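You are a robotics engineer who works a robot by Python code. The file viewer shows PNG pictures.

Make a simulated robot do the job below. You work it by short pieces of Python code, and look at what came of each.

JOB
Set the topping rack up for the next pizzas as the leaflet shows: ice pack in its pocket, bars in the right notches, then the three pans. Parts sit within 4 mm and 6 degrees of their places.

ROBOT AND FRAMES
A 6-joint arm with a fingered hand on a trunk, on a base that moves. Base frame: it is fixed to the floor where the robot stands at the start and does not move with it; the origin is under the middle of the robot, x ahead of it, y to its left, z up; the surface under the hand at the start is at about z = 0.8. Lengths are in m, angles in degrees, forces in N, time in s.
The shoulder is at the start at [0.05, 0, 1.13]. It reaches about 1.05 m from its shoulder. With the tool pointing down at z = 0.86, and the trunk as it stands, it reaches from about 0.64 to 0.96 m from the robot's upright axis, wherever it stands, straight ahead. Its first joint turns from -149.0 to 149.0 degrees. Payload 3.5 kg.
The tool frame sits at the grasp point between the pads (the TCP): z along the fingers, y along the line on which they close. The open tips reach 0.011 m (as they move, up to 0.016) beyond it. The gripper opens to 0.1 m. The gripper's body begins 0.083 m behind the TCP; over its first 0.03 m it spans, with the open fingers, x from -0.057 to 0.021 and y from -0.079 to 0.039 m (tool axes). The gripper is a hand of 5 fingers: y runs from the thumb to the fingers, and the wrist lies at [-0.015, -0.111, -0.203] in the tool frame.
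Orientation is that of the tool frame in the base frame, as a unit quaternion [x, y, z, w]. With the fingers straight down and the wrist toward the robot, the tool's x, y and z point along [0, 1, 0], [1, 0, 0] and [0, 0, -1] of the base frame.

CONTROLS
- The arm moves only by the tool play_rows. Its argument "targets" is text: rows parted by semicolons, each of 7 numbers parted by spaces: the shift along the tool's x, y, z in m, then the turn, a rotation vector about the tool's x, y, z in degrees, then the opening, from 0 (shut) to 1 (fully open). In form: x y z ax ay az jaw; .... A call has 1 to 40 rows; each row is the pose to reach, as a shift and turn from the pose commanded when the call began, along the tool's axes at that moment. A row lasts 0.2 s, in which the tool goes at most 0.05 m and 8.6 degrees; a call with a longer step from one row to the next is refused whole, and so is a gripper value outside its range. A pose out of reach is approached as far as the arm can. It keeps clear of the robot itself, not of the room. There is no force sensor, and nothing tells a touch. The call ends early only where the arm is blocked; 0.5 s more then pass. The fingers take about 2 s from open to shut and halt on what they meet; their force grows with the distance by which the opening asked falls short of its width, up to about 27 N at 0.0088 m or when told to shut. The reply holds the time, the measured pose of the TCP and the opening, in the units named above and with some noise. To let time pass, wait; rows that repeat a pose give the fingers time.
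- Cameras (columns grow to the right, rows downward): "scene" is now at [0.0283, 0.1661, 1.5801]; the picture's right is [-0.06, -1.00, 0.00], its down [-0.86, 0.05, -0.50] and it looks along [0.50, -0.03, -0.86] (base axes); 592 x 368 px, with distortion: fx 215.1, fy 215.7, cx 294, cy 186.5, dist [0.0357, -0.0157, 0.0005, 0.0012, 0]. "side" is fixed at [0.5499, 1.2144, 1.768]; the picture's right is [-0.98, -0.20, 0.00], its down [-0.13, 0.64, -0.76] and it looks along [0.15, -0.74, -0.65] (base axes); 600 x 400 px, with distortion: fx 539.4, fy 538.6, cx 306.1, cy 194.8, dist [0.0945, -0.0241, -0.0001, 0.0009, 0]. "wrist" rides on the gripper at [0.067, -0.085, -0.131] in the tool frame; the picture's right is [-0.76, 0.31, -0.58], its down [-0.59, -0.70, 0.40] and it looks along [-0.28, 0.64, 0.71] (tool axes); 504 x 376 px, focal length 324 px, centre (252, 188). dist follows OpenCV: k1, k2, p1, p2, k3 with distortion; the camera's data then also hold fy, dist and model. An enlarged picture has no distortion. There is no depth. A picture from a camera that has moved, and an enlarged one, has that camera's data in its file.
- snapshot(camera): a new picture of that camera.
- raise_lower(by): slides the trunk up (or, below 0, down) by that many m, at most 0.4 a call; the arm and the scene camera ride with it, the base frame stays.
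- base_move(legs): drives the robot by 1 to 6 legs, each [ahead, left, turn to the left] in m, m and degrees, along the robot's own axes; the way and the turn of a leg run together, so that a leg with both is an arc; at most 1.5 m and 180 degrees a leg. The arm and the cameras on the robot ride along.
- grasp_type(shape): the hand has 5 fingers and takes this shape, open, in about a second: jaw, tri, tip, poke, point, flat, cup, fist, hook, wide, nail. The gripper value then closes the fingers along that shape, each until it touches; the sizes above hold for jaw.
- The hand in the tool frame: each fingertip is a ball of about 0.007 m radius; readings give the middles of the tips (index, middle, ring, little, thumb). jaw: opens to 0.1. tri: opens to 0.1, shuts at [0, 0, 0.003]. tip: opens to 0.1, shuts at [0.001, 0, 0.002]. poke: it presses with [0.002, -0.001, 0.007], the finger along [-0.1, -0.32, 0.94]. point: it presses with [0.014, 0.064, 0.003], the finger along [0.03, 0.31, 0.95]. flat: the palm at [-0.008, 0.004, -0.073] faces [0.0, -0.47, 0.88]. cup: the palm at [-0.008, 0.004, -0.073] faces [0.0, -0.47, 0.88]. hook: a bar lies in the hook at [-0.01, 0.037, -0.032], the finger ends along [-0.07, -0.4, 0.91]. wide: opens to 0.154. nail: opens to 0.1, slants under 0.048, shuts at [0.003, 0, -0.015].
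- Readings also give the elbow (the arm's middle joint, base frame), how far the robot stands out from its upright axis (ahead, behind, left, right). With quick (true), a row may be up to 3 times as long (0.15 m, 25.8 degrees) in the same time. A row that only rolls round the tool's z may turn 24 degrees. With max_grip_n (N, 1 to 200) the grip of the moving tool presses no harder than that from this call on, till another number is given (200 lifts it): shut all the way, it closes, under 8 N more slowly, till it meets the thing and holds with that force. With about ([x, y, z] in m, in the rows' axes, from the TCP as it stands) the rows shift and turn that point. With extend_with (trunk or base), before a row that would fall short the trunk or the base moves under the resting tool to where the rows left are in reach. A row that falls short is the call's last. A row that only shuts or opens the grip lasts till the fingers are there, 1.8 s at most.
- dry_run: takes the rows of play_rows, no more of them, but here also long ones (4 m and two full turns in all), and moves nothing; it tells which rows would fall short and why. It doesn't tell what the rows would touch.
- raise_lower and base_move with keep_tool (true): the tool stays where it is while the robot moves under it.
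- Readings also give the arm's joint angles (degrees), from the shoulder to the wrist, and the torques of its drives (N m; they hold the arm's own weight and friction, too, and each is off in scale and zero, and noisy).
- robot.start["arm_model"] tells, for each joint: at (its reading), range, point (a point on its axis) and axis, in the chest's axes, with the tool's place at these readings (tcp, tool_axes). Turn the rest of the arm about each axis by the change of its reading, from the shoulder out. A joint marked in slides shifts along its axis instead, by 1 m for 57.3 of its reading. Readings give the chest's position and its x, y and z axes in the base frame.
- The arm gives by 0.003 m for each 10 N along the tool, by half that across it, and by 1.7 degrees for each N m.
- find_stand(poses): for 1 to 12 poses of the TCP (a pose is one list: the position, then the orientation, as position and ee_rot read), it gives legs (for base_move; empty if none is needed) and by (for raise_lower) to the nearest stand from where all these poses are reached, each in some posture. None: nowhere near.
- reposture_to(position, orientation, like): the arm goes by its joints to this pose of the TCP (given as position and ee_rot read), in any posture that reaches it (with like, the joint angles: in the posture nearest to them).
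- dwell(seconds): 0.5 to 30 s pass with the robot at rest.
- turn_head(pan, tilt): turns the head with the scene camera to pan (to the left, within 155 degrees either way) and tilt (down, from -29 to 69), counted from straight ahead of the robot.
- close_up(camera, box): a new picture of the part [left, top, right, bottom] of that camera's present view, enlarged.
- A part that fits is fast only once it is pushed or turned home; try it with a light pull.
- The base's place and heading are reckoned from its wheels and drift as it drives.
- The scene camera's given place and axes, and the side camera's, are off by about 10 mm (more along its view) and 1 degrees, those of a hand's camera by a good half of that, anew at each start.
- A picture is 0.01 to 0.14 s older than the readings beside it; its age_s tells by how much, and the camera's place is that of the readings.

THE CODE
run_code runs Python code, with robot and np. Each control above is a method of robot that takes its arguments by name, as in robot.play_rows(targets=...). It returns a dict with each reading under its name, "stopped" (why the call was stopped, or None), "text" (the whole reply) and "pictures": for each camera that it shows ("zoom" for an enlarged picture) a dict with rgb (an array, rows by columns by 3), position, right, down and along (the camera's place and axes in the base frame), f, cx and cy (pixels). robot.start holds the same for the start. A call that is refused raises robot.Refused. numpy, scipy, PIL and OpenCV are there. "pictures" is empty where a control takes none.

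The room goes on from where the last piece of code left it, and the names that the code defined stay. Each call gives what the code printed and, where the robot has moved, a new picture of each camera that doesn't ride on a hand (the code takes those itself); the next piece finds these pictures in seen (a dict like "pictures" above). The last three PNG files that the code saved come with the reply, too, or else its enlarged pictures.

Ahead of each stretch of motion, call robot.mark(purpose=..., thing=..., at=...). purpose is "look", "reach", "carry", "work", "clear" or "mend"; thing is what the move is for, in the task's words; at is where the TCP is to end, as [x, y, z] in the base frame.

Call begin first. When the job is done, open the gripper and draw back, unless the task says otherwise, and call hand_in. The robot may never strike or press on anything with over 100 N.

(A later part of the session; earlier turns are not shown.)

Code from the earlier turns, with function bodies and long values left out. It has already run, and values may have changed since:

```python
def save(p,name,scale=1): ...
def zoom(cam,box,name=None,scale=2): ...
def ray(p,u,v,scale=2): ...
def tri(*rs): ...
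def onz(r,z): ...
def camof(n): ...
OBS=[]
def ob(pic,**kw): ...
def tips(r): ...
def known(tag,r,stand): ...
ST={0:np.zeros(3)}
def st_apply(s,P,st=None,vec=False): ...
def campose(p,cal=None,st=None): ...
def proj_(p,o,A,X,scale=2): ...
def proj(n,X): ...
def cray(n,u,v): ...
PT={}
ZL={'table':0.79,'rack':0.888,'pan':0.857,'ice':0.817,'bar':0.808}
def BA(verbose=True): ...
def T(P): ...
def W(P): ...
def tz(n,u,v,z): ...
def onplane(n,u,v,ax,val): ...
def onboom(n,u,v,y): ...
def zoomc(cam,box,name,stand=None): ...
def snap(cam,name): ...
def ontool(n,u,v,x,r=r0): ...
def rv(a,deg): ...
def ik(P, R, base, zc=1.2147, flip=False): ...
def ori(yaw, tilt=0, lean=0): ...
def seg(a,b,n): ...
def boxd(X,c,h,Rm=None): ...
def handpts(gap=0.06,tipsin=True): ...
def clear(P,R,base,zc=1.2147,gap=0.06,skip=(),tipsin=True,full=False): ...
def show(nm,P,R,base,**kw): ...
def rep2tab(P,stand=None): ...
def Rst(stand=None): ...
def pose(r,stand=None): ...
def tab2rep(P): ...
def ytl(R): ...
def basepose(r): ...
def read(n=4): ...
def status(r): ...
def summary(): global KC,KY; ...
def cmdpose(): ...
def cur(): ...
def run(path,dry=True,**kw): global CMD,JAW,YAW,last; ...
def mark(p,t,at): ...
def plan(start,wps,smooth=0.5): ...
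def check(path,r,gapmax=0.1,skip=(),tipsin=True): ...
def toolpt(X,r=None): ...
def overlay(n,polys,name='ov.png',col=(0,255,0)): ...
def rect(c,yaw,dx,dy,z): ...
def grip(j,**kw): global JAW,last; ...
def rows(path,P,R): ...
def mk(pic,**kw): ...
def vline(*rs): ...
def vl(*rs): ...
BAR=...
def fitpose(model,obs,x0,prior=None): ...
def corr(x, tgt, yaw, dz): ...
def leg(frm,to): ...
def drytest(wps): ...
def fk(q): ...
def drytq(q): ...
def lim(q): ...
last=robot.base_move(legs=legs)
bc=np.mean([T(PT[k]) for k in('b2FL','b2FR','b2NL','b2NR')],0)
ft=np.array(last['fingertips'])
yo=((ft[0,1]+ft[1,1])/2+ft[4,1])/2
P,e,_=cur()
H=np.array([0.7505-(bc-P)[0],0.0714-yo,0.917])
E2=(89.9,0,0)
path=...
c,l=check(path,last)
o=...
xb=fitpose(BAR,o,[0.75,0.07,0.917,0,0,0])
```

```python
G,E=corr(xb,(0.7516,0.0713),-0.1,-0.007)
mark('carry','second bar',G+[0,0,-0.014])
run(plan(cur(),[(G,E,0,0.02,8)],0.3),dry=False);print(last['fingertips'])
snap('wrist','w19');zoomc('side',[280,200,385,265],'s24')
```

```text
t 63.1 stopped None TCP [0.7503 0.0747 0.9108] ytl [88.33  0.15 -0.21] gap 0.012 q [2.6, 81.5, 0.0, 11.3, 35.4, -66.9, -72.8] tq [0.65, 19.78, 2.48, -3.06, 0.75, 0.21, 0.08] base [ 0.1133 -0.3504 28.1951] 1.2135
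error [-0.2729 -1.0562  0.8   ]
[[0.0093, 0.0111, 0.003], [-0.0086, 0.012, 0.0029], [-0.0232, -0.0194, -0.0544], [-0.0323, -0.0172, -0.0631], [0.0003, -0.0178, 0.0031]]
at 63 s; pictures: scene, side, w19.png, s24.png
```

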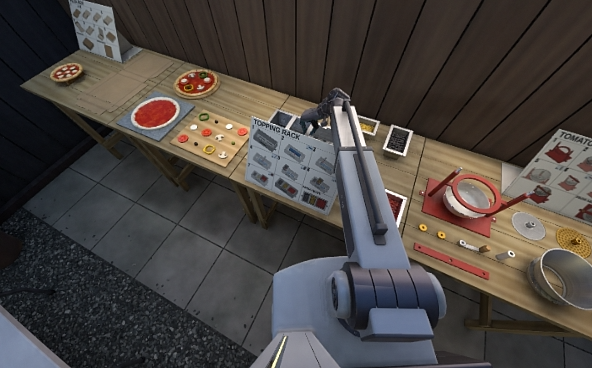

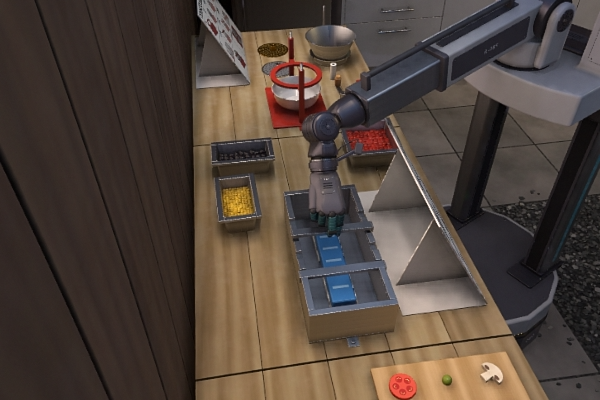

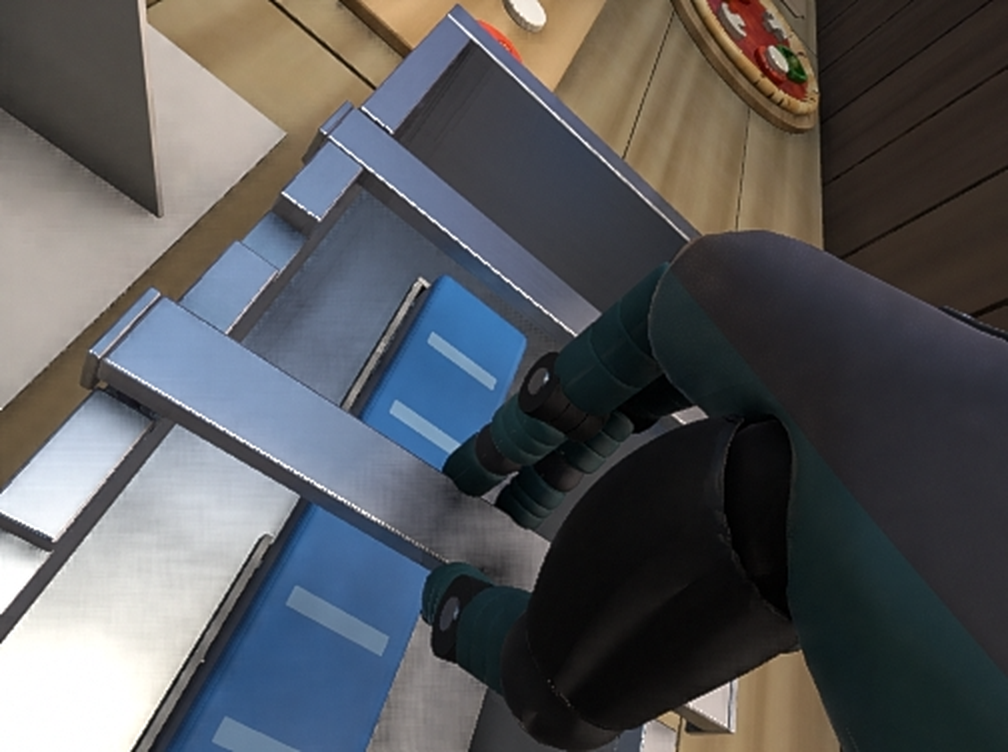

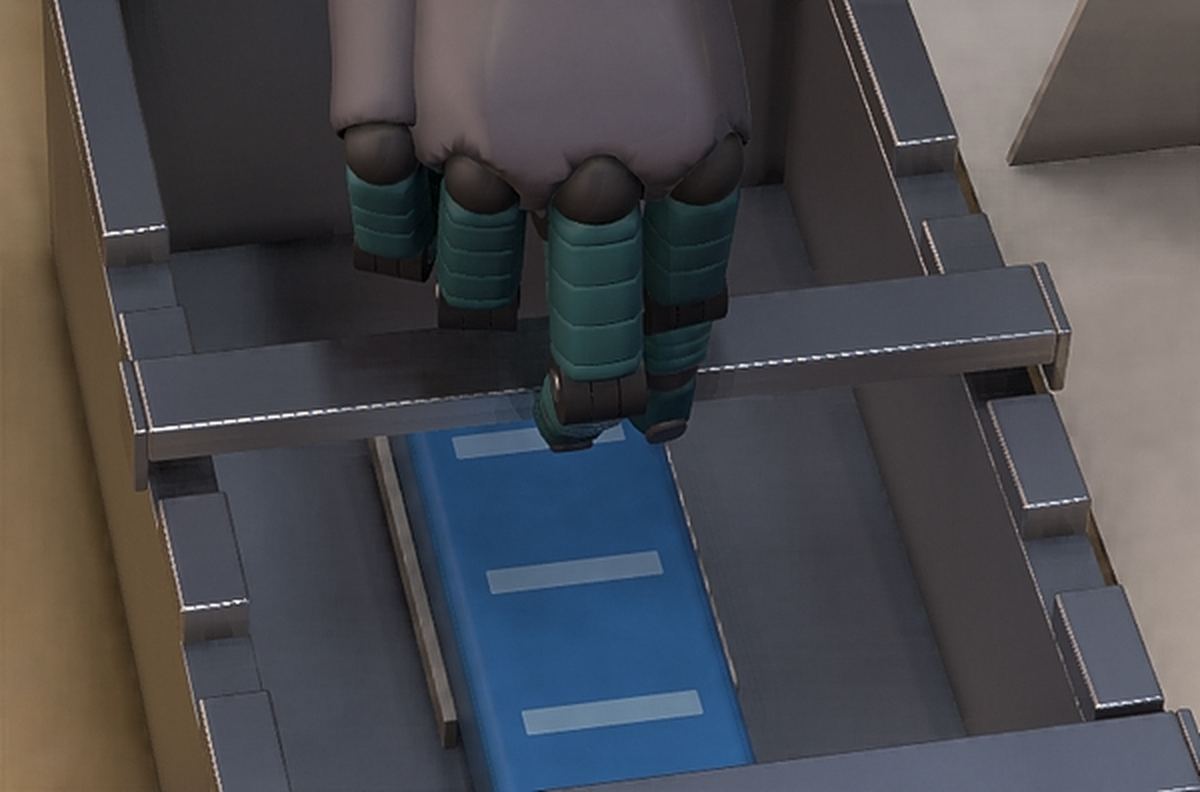

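```python
o=mk('s24',FR=(119,362),FL=(134,433),FLb=(139,491),NR=(1043,262),NL=(1072,330),NLb=(1062,391))+mk('w19',NL=(152,288),NR=(90,351),NRb=(80,386),FR=(735,734))
xb=fitpose(BAR,o,[0.75,0.07,0.91,0,0,0])
assert abs(xb[0]-0.7516)<0.0015 and abs(xb[1]-0.0713)<0.0015 and abs(xb[3])<1.2
G,E=corr(xb,(0.7516,0.0713),-0.1,-0.003);G2=G+[0,0,0.8953-xb[2]+0.003-0.001]
mark('carry','second bar',G2)
run(plan(cur(),[(G,E,0,0.02,8),(G2,E,0,0.025)],0.3),dry=False);print(last['fingertips'])
snap('wrist','w20');zoomc('side',[280,200,385,265],'s25')
```

```text
pose [ 0.7517  0.0704  0.9103  0.182  -1.0121 -0.72  ] sd [0.0002 0.0002 0.0002 0.1239 0.1552 1.2689] res [ 0.6  0.2  0.6  0.3 -1.4 -0.2  0.8  0.5 -0.5  0.6  0.2 -1.3  0.1  0.1 -0.5  0.6  0.4 -0.5  0.1  0. ]
t 64.4 stopped None TCP [0.7505 0.0751 0.8949] ytl [87.75  0.13 -0.09] gap 0.0141 q [2.6, 80.2, 0.0, 11.4, 35.6, -65.5, -73.1] tq [1.19, 20.14, 2.3, -4.35, 0.76, 0.18, 0.01] base [ 0.1133 -0.3504 28.1951] 1.2135
error [-0.0458 -1.6312  0.9167]
[[0.0093, 0.0111, 0.003], [-0.0084, 0.012, 0.0029], [-0.0231, -0.0188, -0.055], [-0.0323, -0.0172, -0.0631], [0.0003, -0.0178, 0.0031]]
at 64 s; pictures: scene, side, w20.png, s25.png
```

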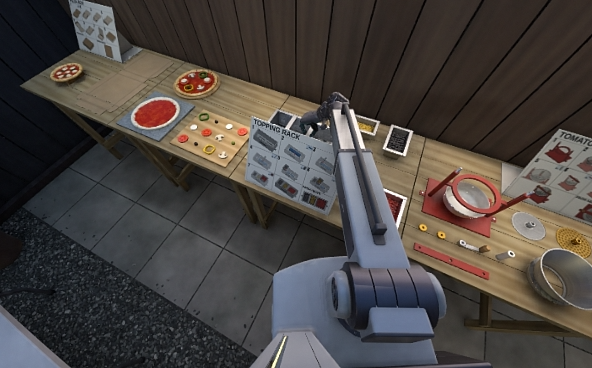

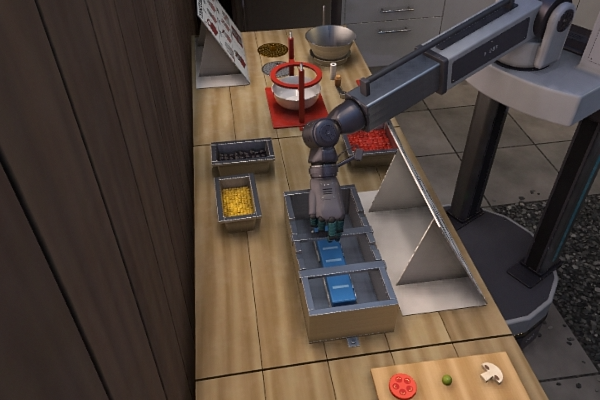

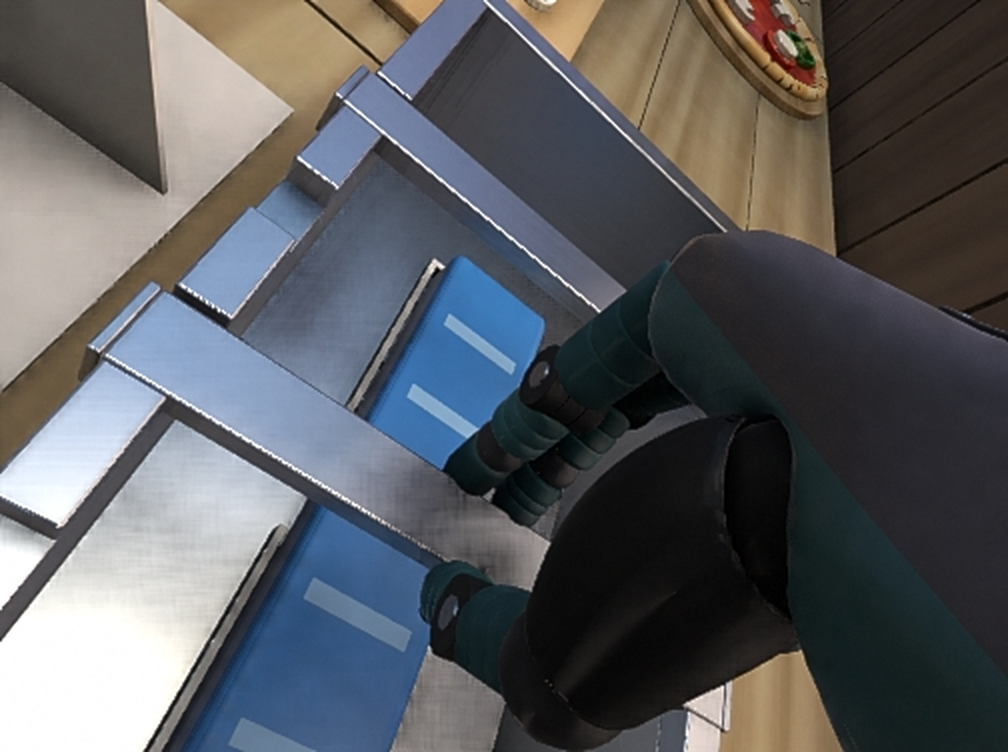

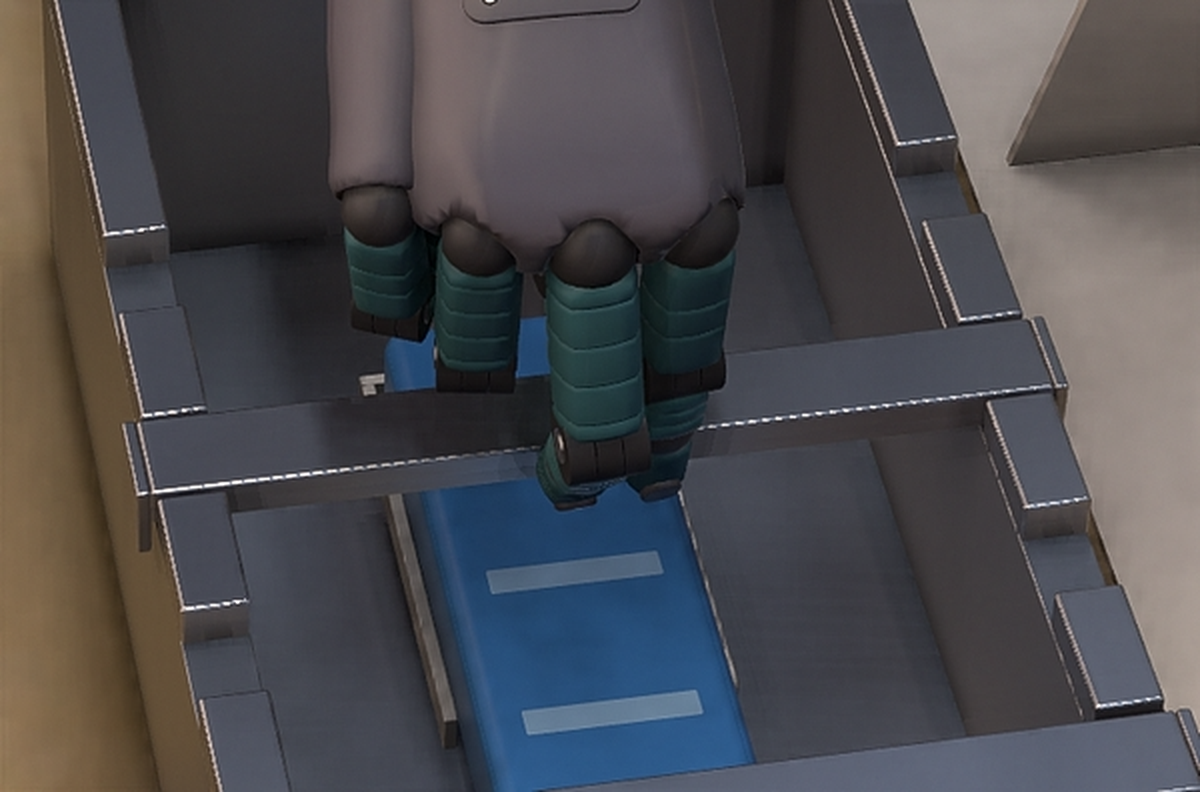

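```python
P,e,_=cur()
OC=np.mean([T(PT['o'+k]) for k in('FL','FR','NL','NR')],0)
H=np.array([OC[0]-0.006,OC[1],0.905]);E=(89.4,0,0)
path=plan((P,e,0.42),[(P+[0,0,0.05],e,0.45,0.14),((0.86,-0.18,0.95),E,0.8,0.22),(H+[0,0,0.02],E,1.0,0.2),(H,E,1.0,0.1)])
c,l=check(path,last);assert c>0.012 and l>1
mark('clear','second bar',P+[0,0,0.05])
grip(0.42,max_grip_n=200)
mark('reach','olive pan',[H[0],H[1],0.864])
assert run(path) is not None
last=robot.grasp_type(shape='wide');JAW=1.0;status(last);print(last['fingertips'])
snap('wrist','w21');zoomc('side',[190,95,310,185],'s26');zoomc('side',[280,200,395,290],'s27')
```

```text
16 rows; lim (np.float64(4.9), 15, array([  36.5,   82.3,    0. ,   18. ,   36.6,  -88.5, -100.8])) [('boom-leaf', 26, 0), ('hand-rackF', 30, 0), ('hand-rackR', 40, 5), ('hand-gus', 57, 0)]
t 66.1 stopped None TCP [0.7507 0.075  0.8954] ytl [87.75  0.13 -0.09] gap 0.0416 q [2.6, 80.2, 0.0, 11.4, 35.6, -65.5, -73.1] tq [1.15, 19.8, 2.21, -3.92, 0.67, 0.1, 0.0] base [ 0.1133 -0.3504 28.1951] 1.2135
[[0.0094, 0.0283, 0.0049], [-0.0083, 0.0285, 0.0042], [-0.0241, -0.0168, -0.0416], [-0.0332, -0.0163, -0.0501], [0.0001, -0.0295, 0.0034]]
t 70.3 stopped None TCP [ 0.9226 -0.3313  0.9056] ytl [89.39 -0.11 -0.02] gap 0.1001 q [36.7, 82.3, 0.0, 17.9, 36.8, -88.5, -100.9] tq [0.76, 22.7, 2.34, -2.75, 0.72, -0.31, 0.04] base [ 0.1139 -0.3512 28.1951] 1.2143
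error [-0.7038 -2.0989  0.6   ]
t 71.2 stopped None TCP [ 0.9227 -0.3312  0.9056] ytl [89.39 -0.11 -0.02] gap 0.1515 q [36.7, 82.3, 0.0, 17.9, 36.8, -88.5, -100.9] tq [1.17, 22.65, 2.37, -3.11, 0.84, -0.38, -0.03] base [ 0.114  -0.3512 28.1951] 1.2143
[[0.0058, 0.0812, -0.0184], [-0.0113, 0.083, -0.0159], [-0.028, 0.0754, -0.013], [-0.0469, 0.0692, -0.0326], [-0.0014, -0.0843, -0.013]]
at 71 s; pictures: scene, side, w21.png, s26.png, s27.png
```

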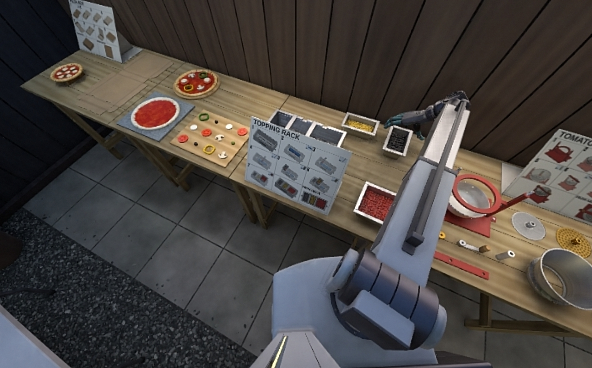

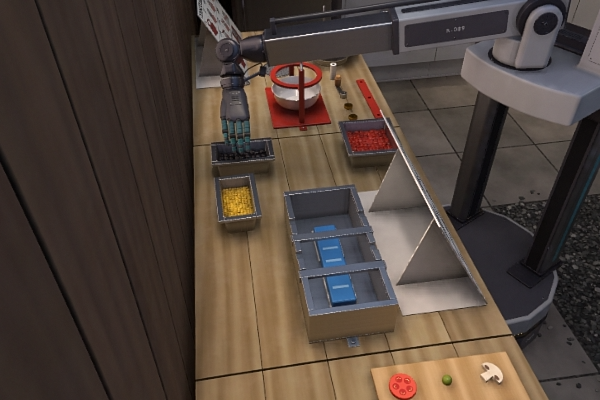

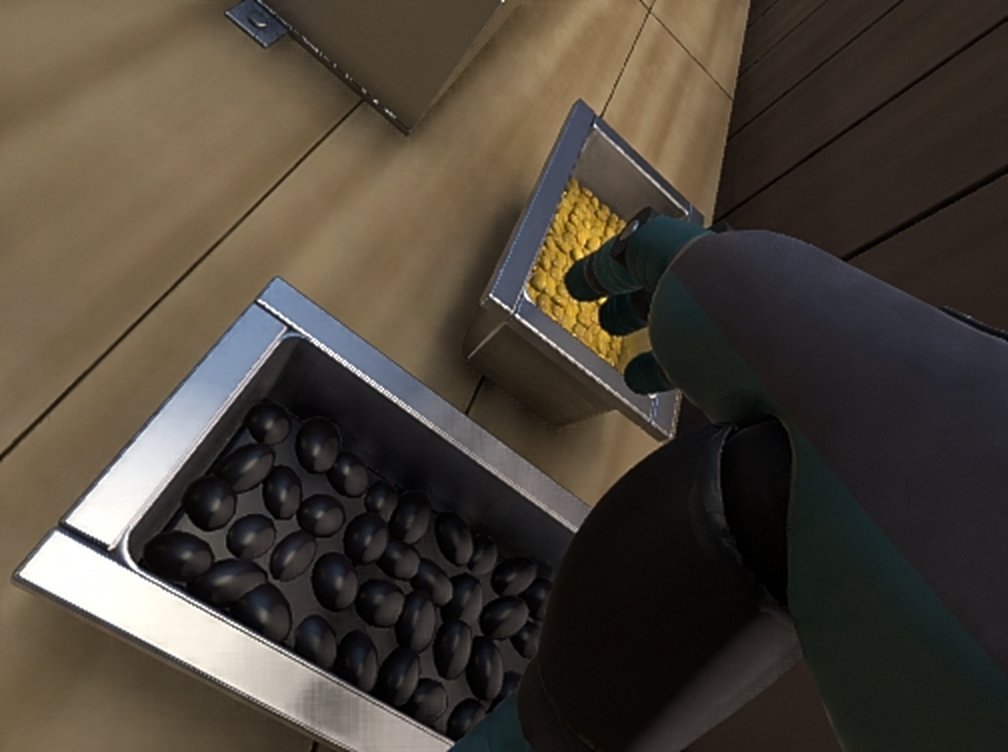

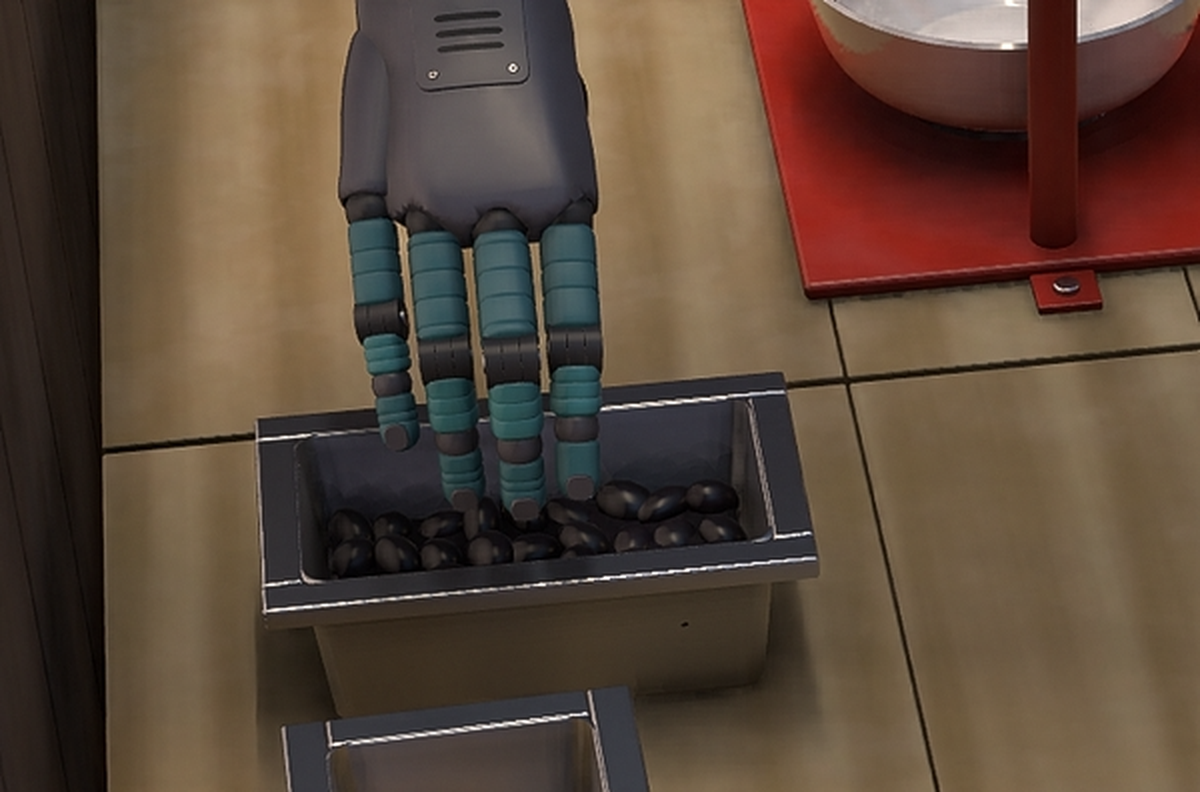

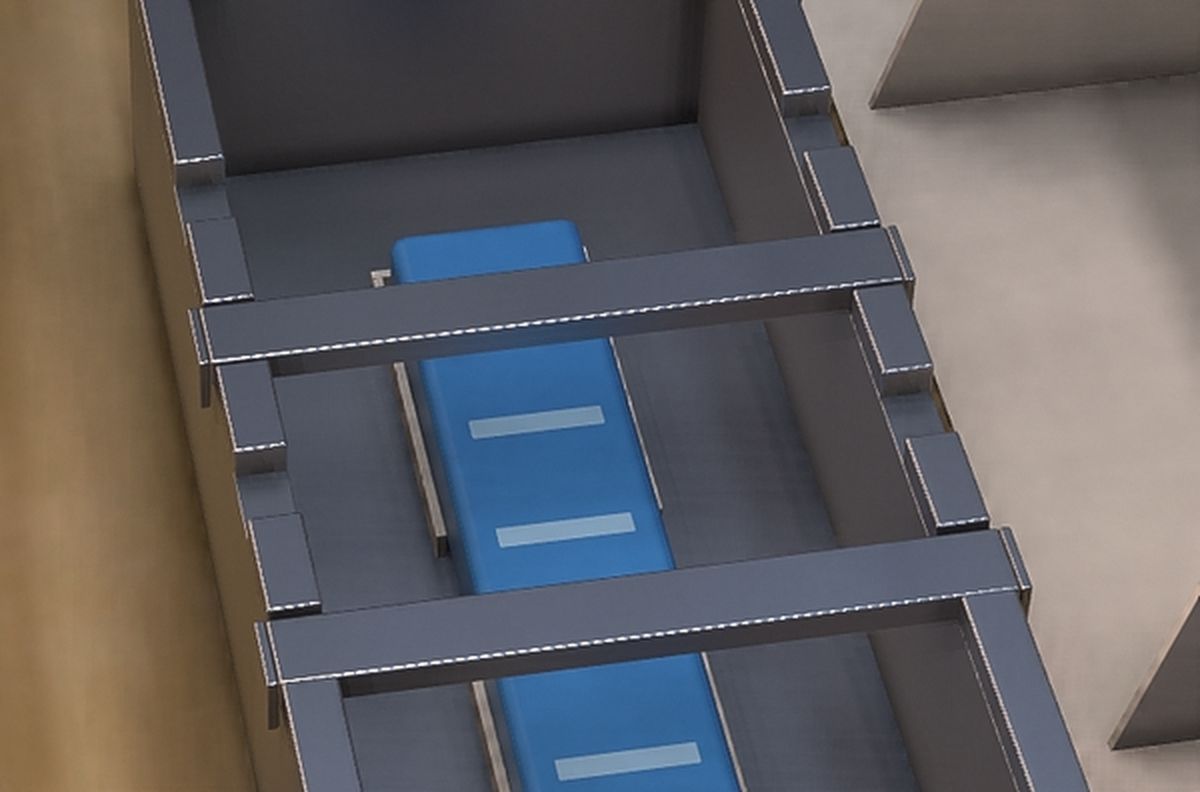

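```python
ob('w21',oNL=(277,276,3),oNR=(13,577,3),cNL=(580,98,3),cNR=(482,303,3))
s,idx,off=BA(False);print(ST[2])
OC=np.mean([T(PT['o'+k]) for k in('FL','FR','NL','NR')],0);print(OC)
G=np.array([OC[0]-0.005,OC[1]+0.0015,0.8625]);E=(89.4,0,0)
path=plan(cur(),[(G+[0,0,0.015],E,0.80,0.06),(G,E,0.78,0.04)],0.4)
mark('reach','olive pan',G)
run(path);print(last['fingertips']);print([rep2tab(t) for t in tips(last)]);known('f6',last,2)
snap('wrist','w22');zoomc('side',[200,120,290,185],'s28');zoomc('scene',[370,110,430,165],'c22')
```

```text
[0.0006 0.004  0.0045]
[ 0.9292 -0.3293  0.8653]
t 73.1 stopped None TCP [ 0.9239 -0.3286  0.8624] ytl [89.41 -0.11 -0.02] gap 0.1216 q [36.5, 79.4, 0.0, 18.4, 36.9, -86.0, -102.5] tq [1.07, 22.55, 2.33, -4.73, 0.75, -0.36, 0.03] base [ 0.1142 -0.3515 28.2119] 1.2143
error [-0.3148 -0.8726 -0.1   ]
[[0.0061, 0.064, -0.0065], [-0.0106, 0.0653, -0.0017], [-0.0265, 0.0668, -0.0064], [-0.0439, 0.0631, -0.0285], [0.0, -0.0674, -0.0007]]
[array([ 0.9185, -0.2646,  0.869 ]), array([ 0.9352, -0.2635,  0.8642]), array([ 0.9511, -0.2621,  0.8689]), array([ 0.9685, -0.2661,  0.891 ]), array([ 0.9232, -0.396 ,  0.863 ])]
at 73 s; pictures: scene, side, w22.png, s28.png, c22.png
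```

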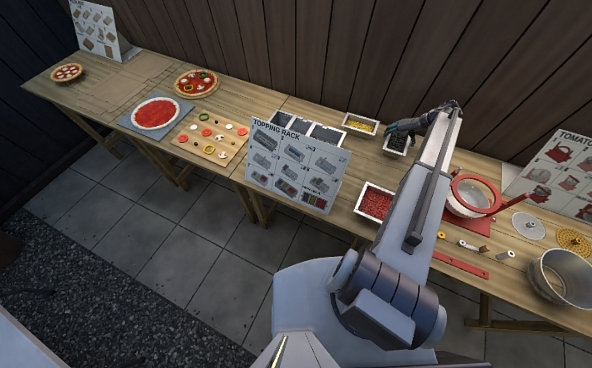

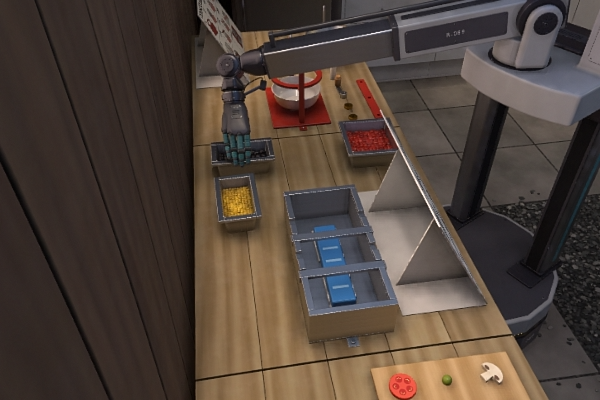

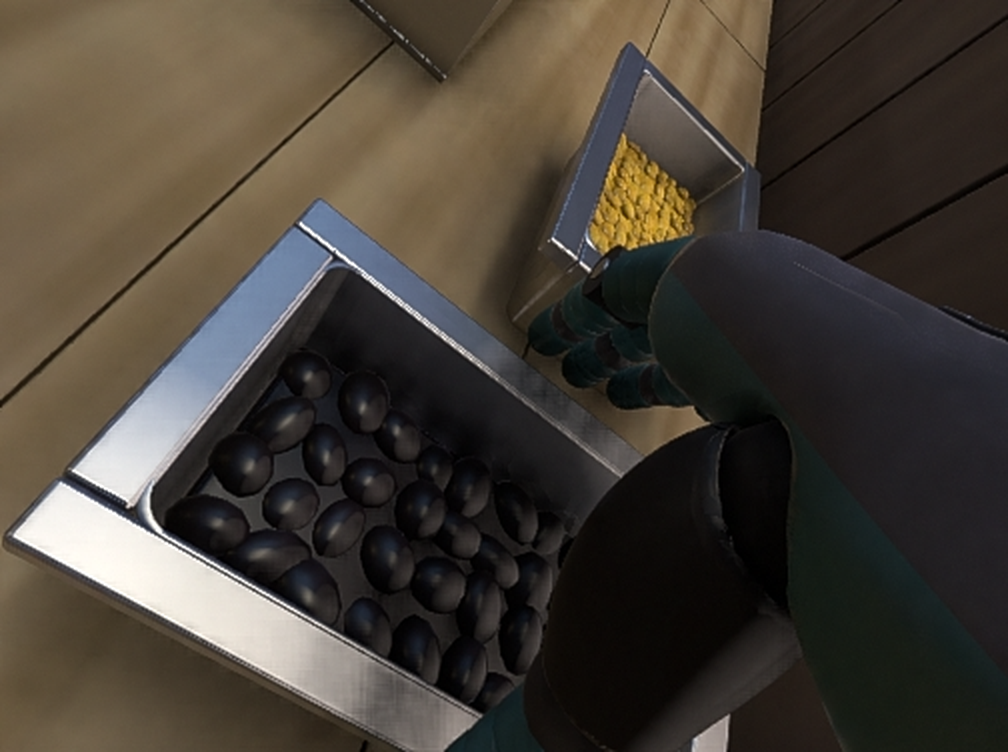

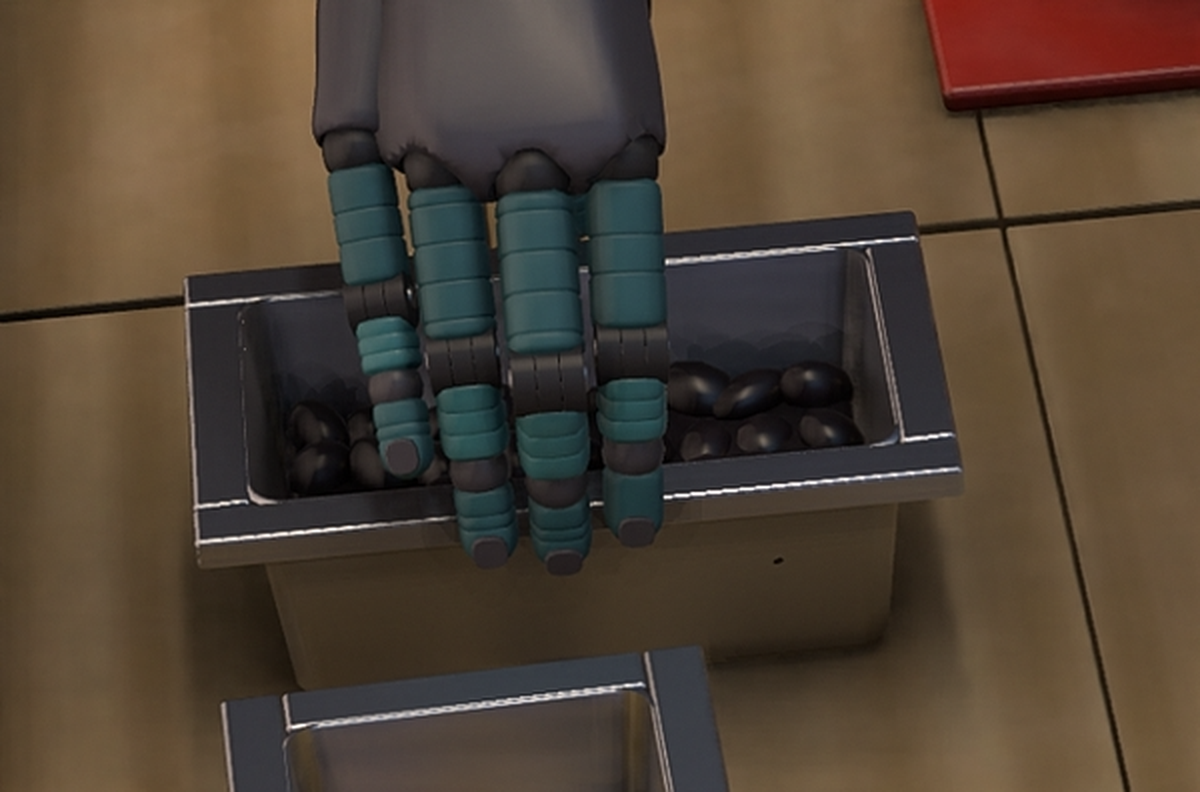

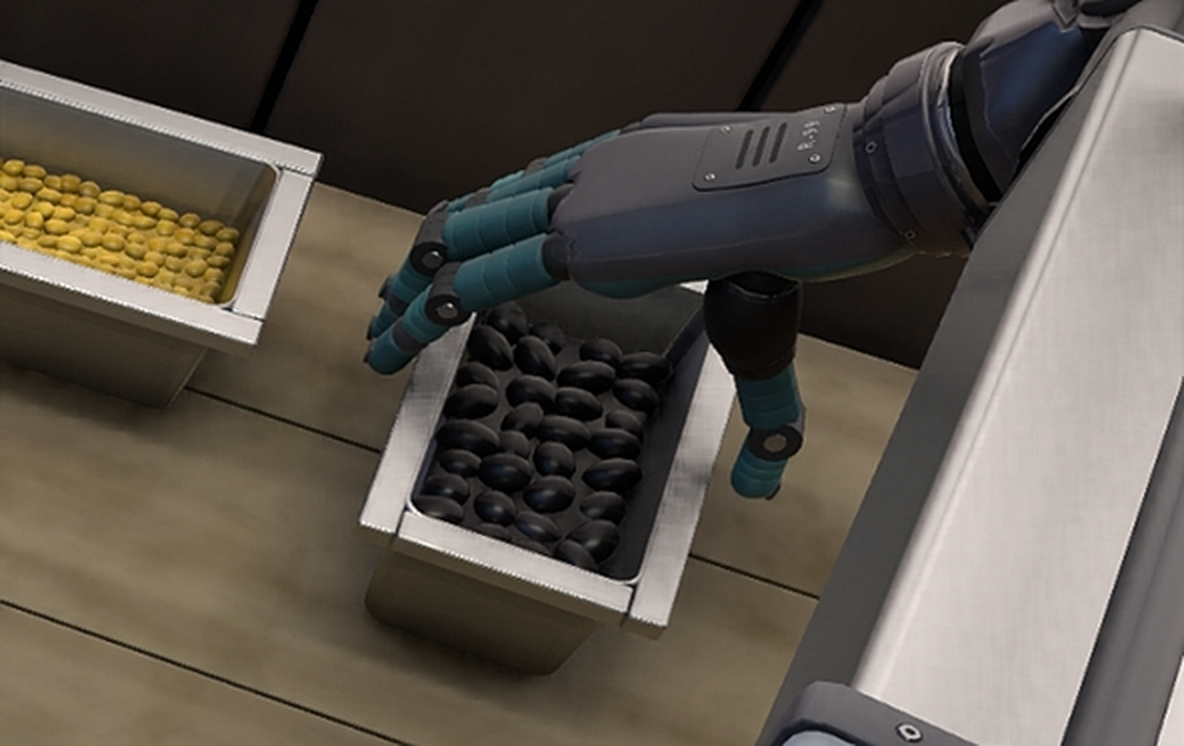

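```python
P,e,_=cur()
G=P+[0,0,-0.0012];E=e+[0,1.0,0]
run(np.array([[*G,*E,0.74],[*G,*E,0.70]]),dry=False)
grip(0);print([rep2tab(t) for t in tips(last)])
snap('wrist','w23');zoomc('side',[200,120,290,185],'s29');zoomc('scene',[370,110,430,165],'c23')
```

```text
t 74.6 stopped None TCP [ 0.9238 -0.329   0.8638] ytl [89.52  0.96 -0.18] gap 0.1079 q [36.2, 79.4, 0.0, 18.3, 35.8, -85.6, -102.2] tq [1.77, 20.66, 2.35, -4.42, 0.49, -0.37, 0.02] base [ 0.114  -0.3514 28.2156] 1.2143
error [-0.458  -1.2461  2.5   ]
t 75.3 stopped None TCP [ 0.9234 -0.3296  0.8631] ytl [89.52  1.08 -0.15] gap 0.1029 q [36.2, 79.5, 0.0, 18.3, 35.8, -85.8, -102.3] tq [1.06, 20.0, 2.31, -3.43, 0.35, -0.29, 0.1] base [ 0.1139 -0.3514 28.2119] 1.2144
[[0.0059, 0.0594, -0.0019], [-0.0116, 0.0585, 0.0023], [-0.0285, 0.0596, -0.0004], [-0.0439, 0.0533, -0.0201], [-0.0004, -0.0576, 0.0027]]
[array([ 0.918 , -0.2702,  0.8639]), array([ 0.9355, -0.2713,  0.8597]), array([ 0.9524, -0.2703,  0.8625]), array([ 0.9677, -0.2763,  0.8823]), array([ 0.9233, -0.3873,  0.8615])]
at 75 s; pictures: scene, side, w23.png, s29.png, c23.png
```

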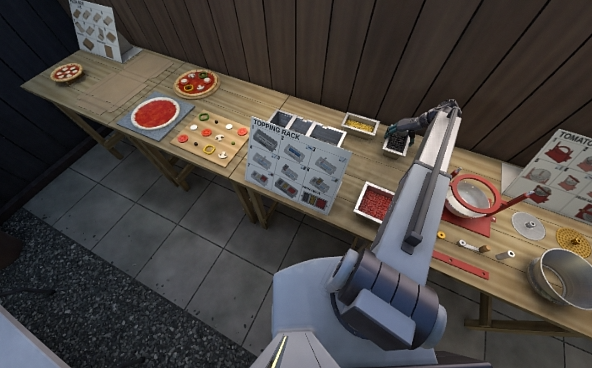

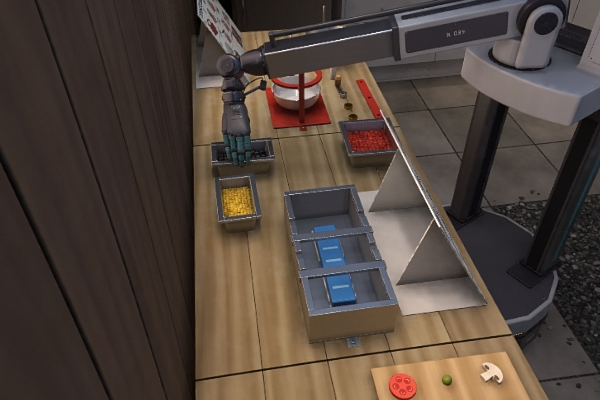

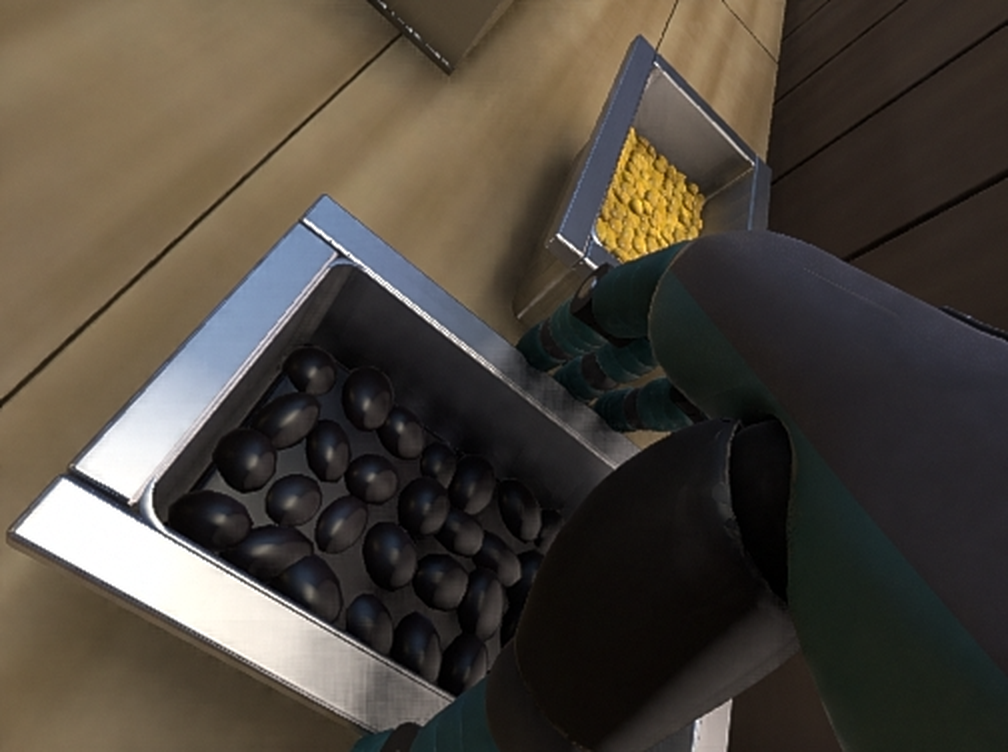

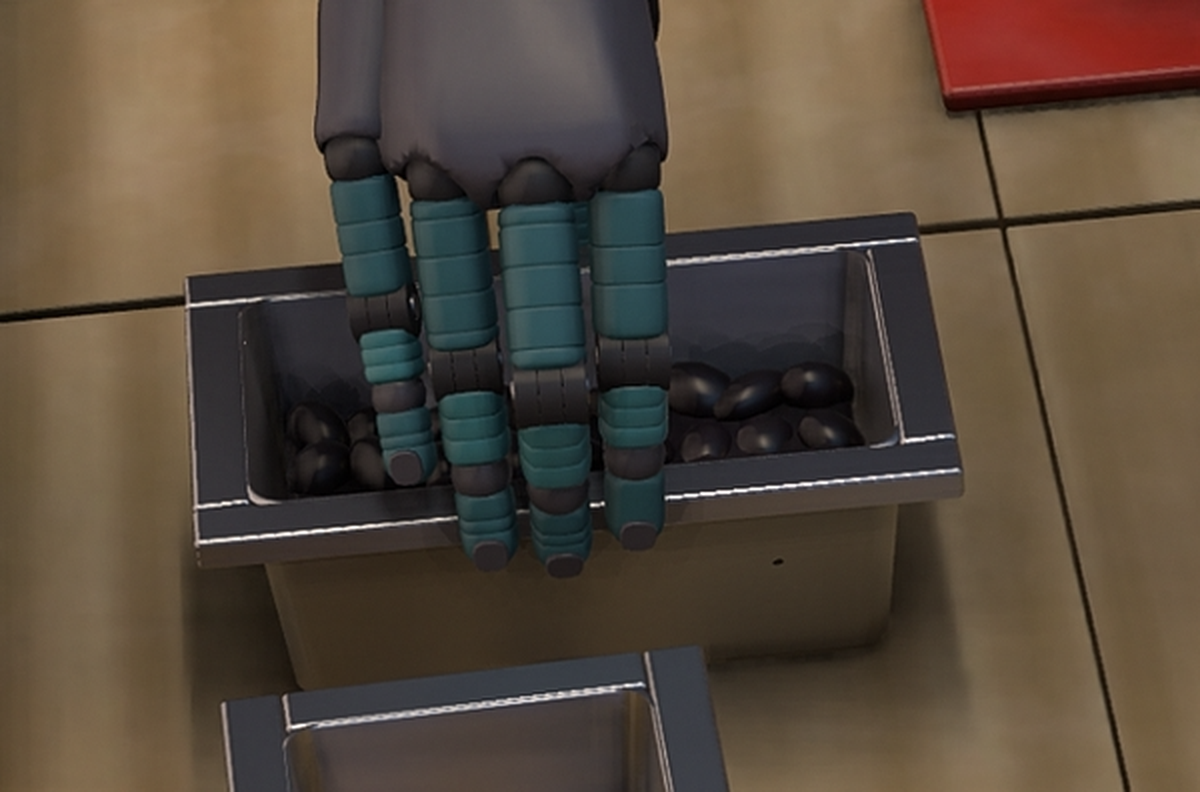

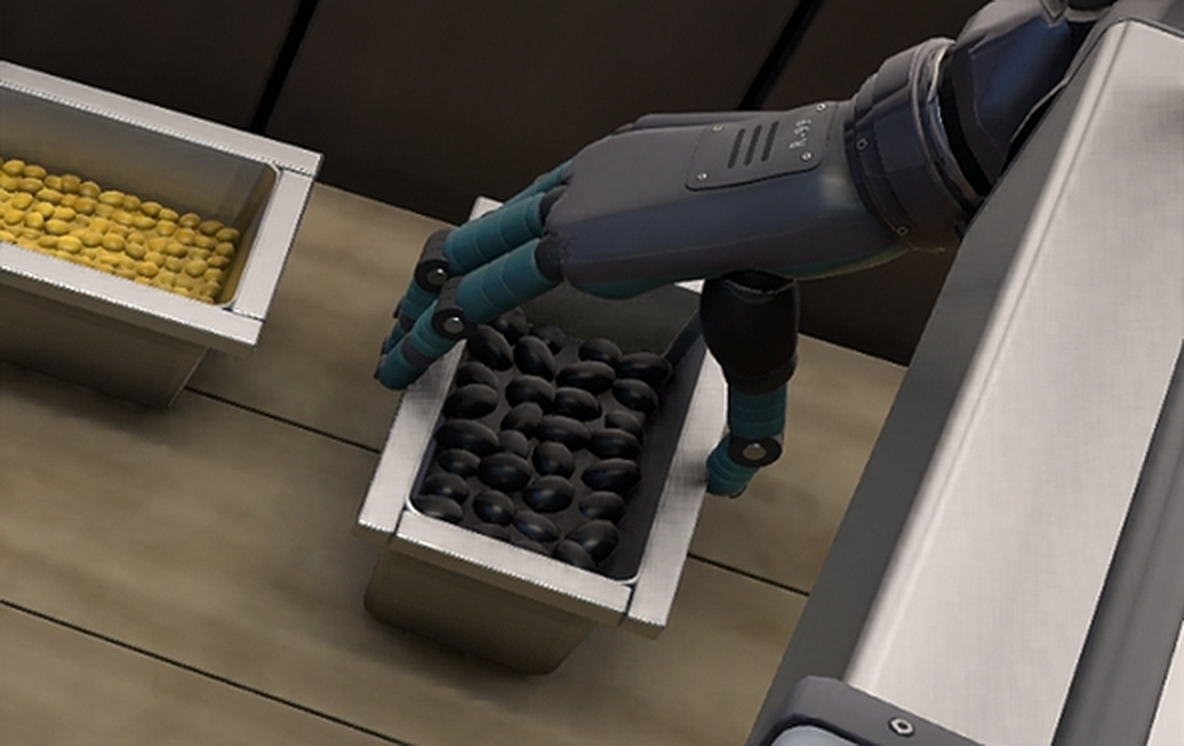

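```python
P,e,_=cur()
mark('carry','olive pan',[0.746,0.233,0.903])
run(plan((P,e,0),[(P+[0,0,0.016],e,0,0.03)],0.4),dry=False);print(last['fingertips'])
snap('wrist','w24');zoomc('side',[200,120,290,185],'s30');zoomc('scene',[370,110,430,165],'c24')
```

```text
t 76.8 stopped None TCP [ 0.9222 -0.3272  0.8773] ytl [89.29  0.81  0.03] gap 0.103 q [36.2, 80.5, 0.0, 18.2, 35.8, -86.6, -101.5] tq [1.07, 25.11, 2.24, -4.62, 1.09, -0.42, 0.04] base [ 0.1146 -0.3515 28.2119] 1.2143
error [-2.0247  0.5331  0.    ]
[[0.0059, 0.0594, -0.0019], [-0.0109, 0.0591, 0.0028], [-0.0268, 0.0604, -0.0016], [-0.0439, 0.0533, -0.0201], [0.0009, -0.0574, 0.0041]]
at 77 s; pictures: scene, side, w24.png, s30.png, c24.png
```

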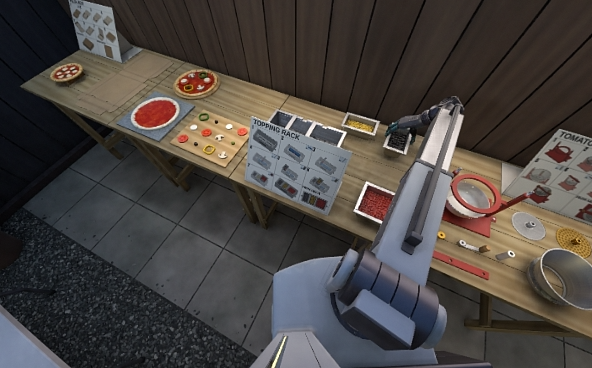

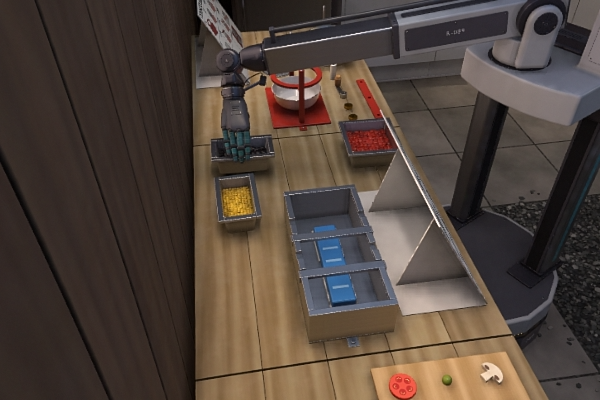

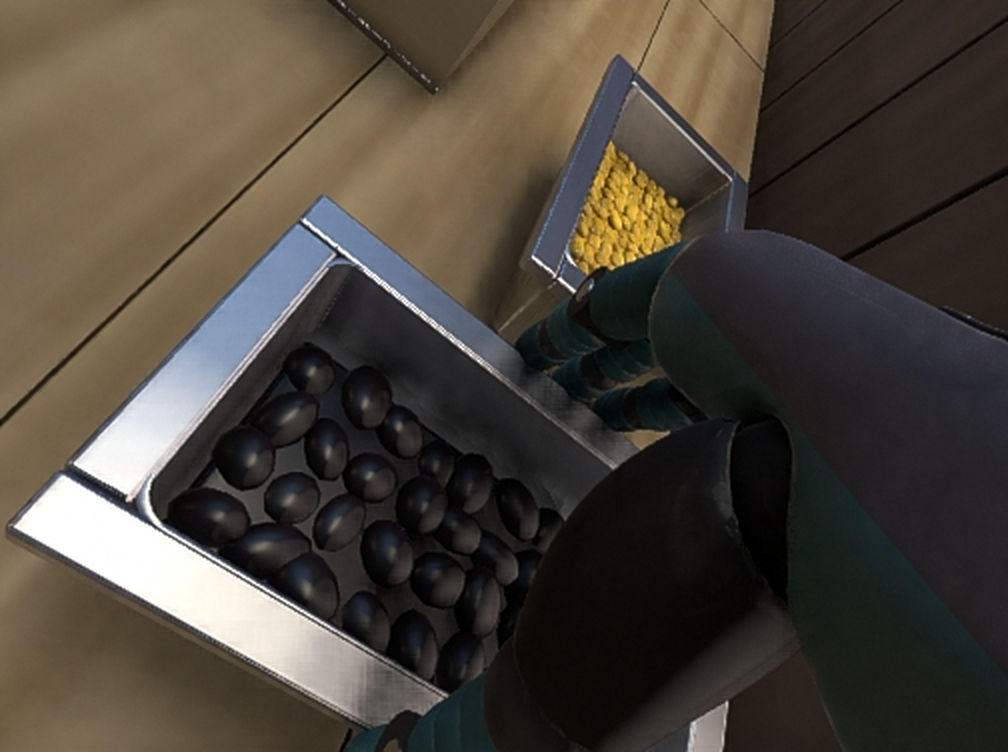

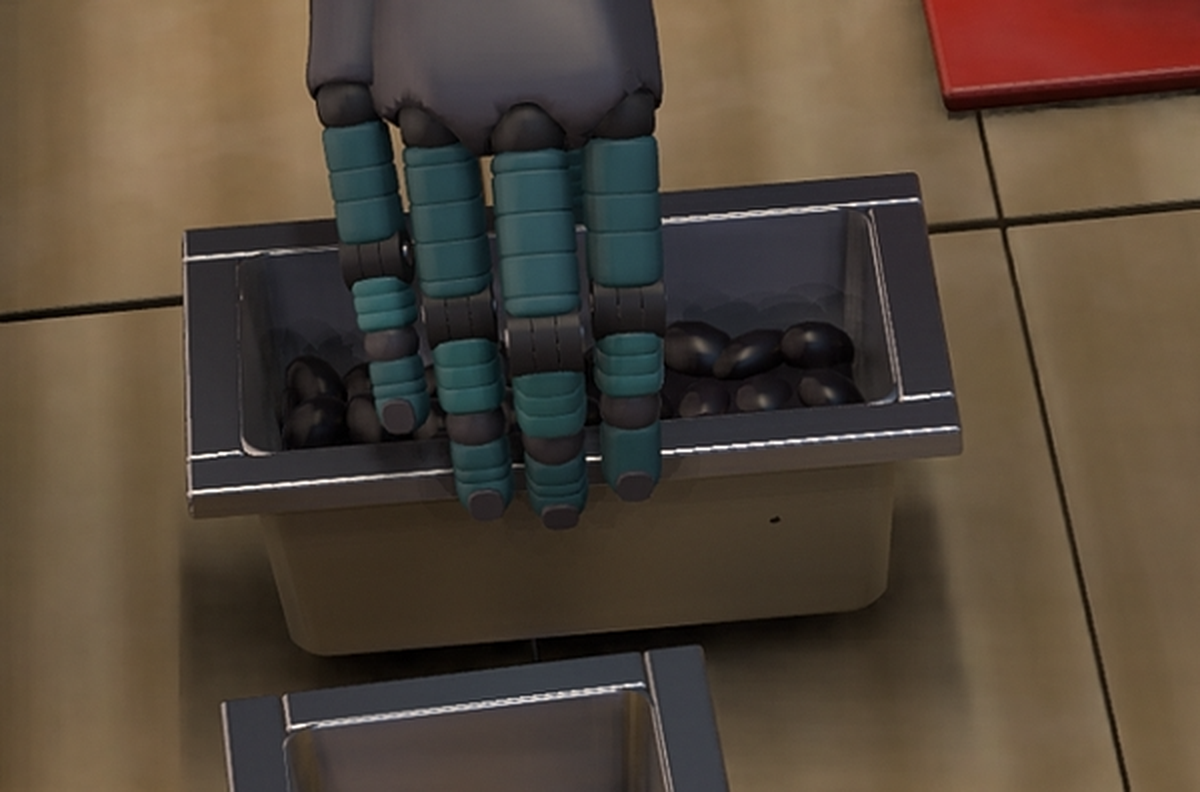

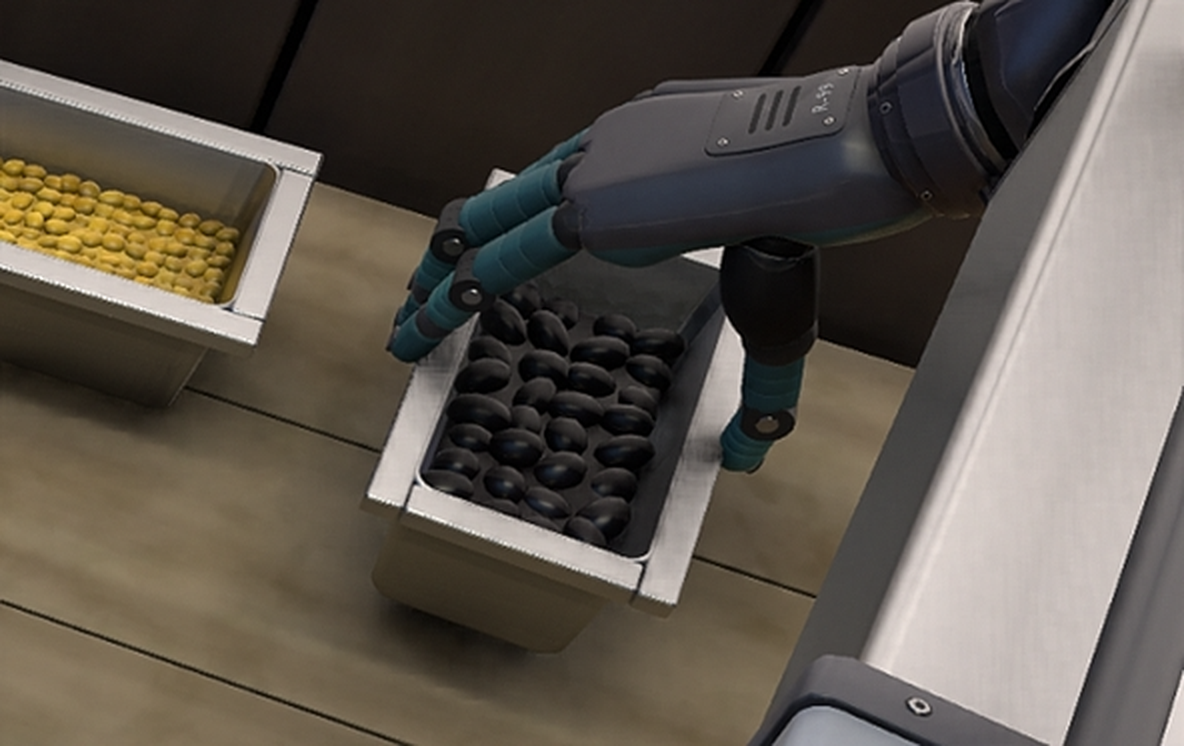

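```python
P,e,_=cur()
H=np.array([0.7468,0.2345,0.966]);E2=np.array([89.8,1.0,0])
path=plan((P,e,0),[(P+[-0.005,0,0.04],e,0,0.09),((0.85,-0.25,0.98),E2,0,0.15),((0.765,-0.05,0.99),E2,0,0.18),((0.748,0.21,0.985),E2,0,0.18),(H,E2,0,0.07)],0.7)
path[:,6]=1.06;c,l=check(path,last);path[:,6]=0
assert c>0.012 and l>0.5
run(path);print(last['fingertips'])
snap('wrist','w25');zoomc('side',[285,225,415,325],'s31');zoomc('scene',[255,85,325,140],'c25')
```

```text
26 rows; lim (np.float64(3.5), 8, array([ 28.5,  87.5,   0. ,  12.4,  36. , -88. , -91.6])) [('hand-rackL', 57, 25), ('hand-leaf', 70, 25), ('hand-rackR', 76, 10), ('boom-leaf', 76, 25)]
t 83.0 stopped None TCP [0.7463 0.2336 0.9677] ytl [89.74  1.15  0.09] gap 0.1025 q [-8.7, 86.8, 0.0, 15.7, 30.8, -66.4, -60.2] tq [1.3, 25.48, 2.41, -0.98, 0.98, 0.48, 0.01] base [ 0.114  -0.3492 28.2119] 1.2137
error [-0.4856 -0.9203  1.7   ]
[[0.0066, 0.0576, -0.0016], [-0.0109, 0.0591, 0.0028], [-0.0271, 0.0585, -0.001], [-0.0439, 0.0533, -0.0201], [0.0002, -0.0572, 0.0032]]
at 83 s; pictures: scene, side, w25.png, s31.png, c25.png
```

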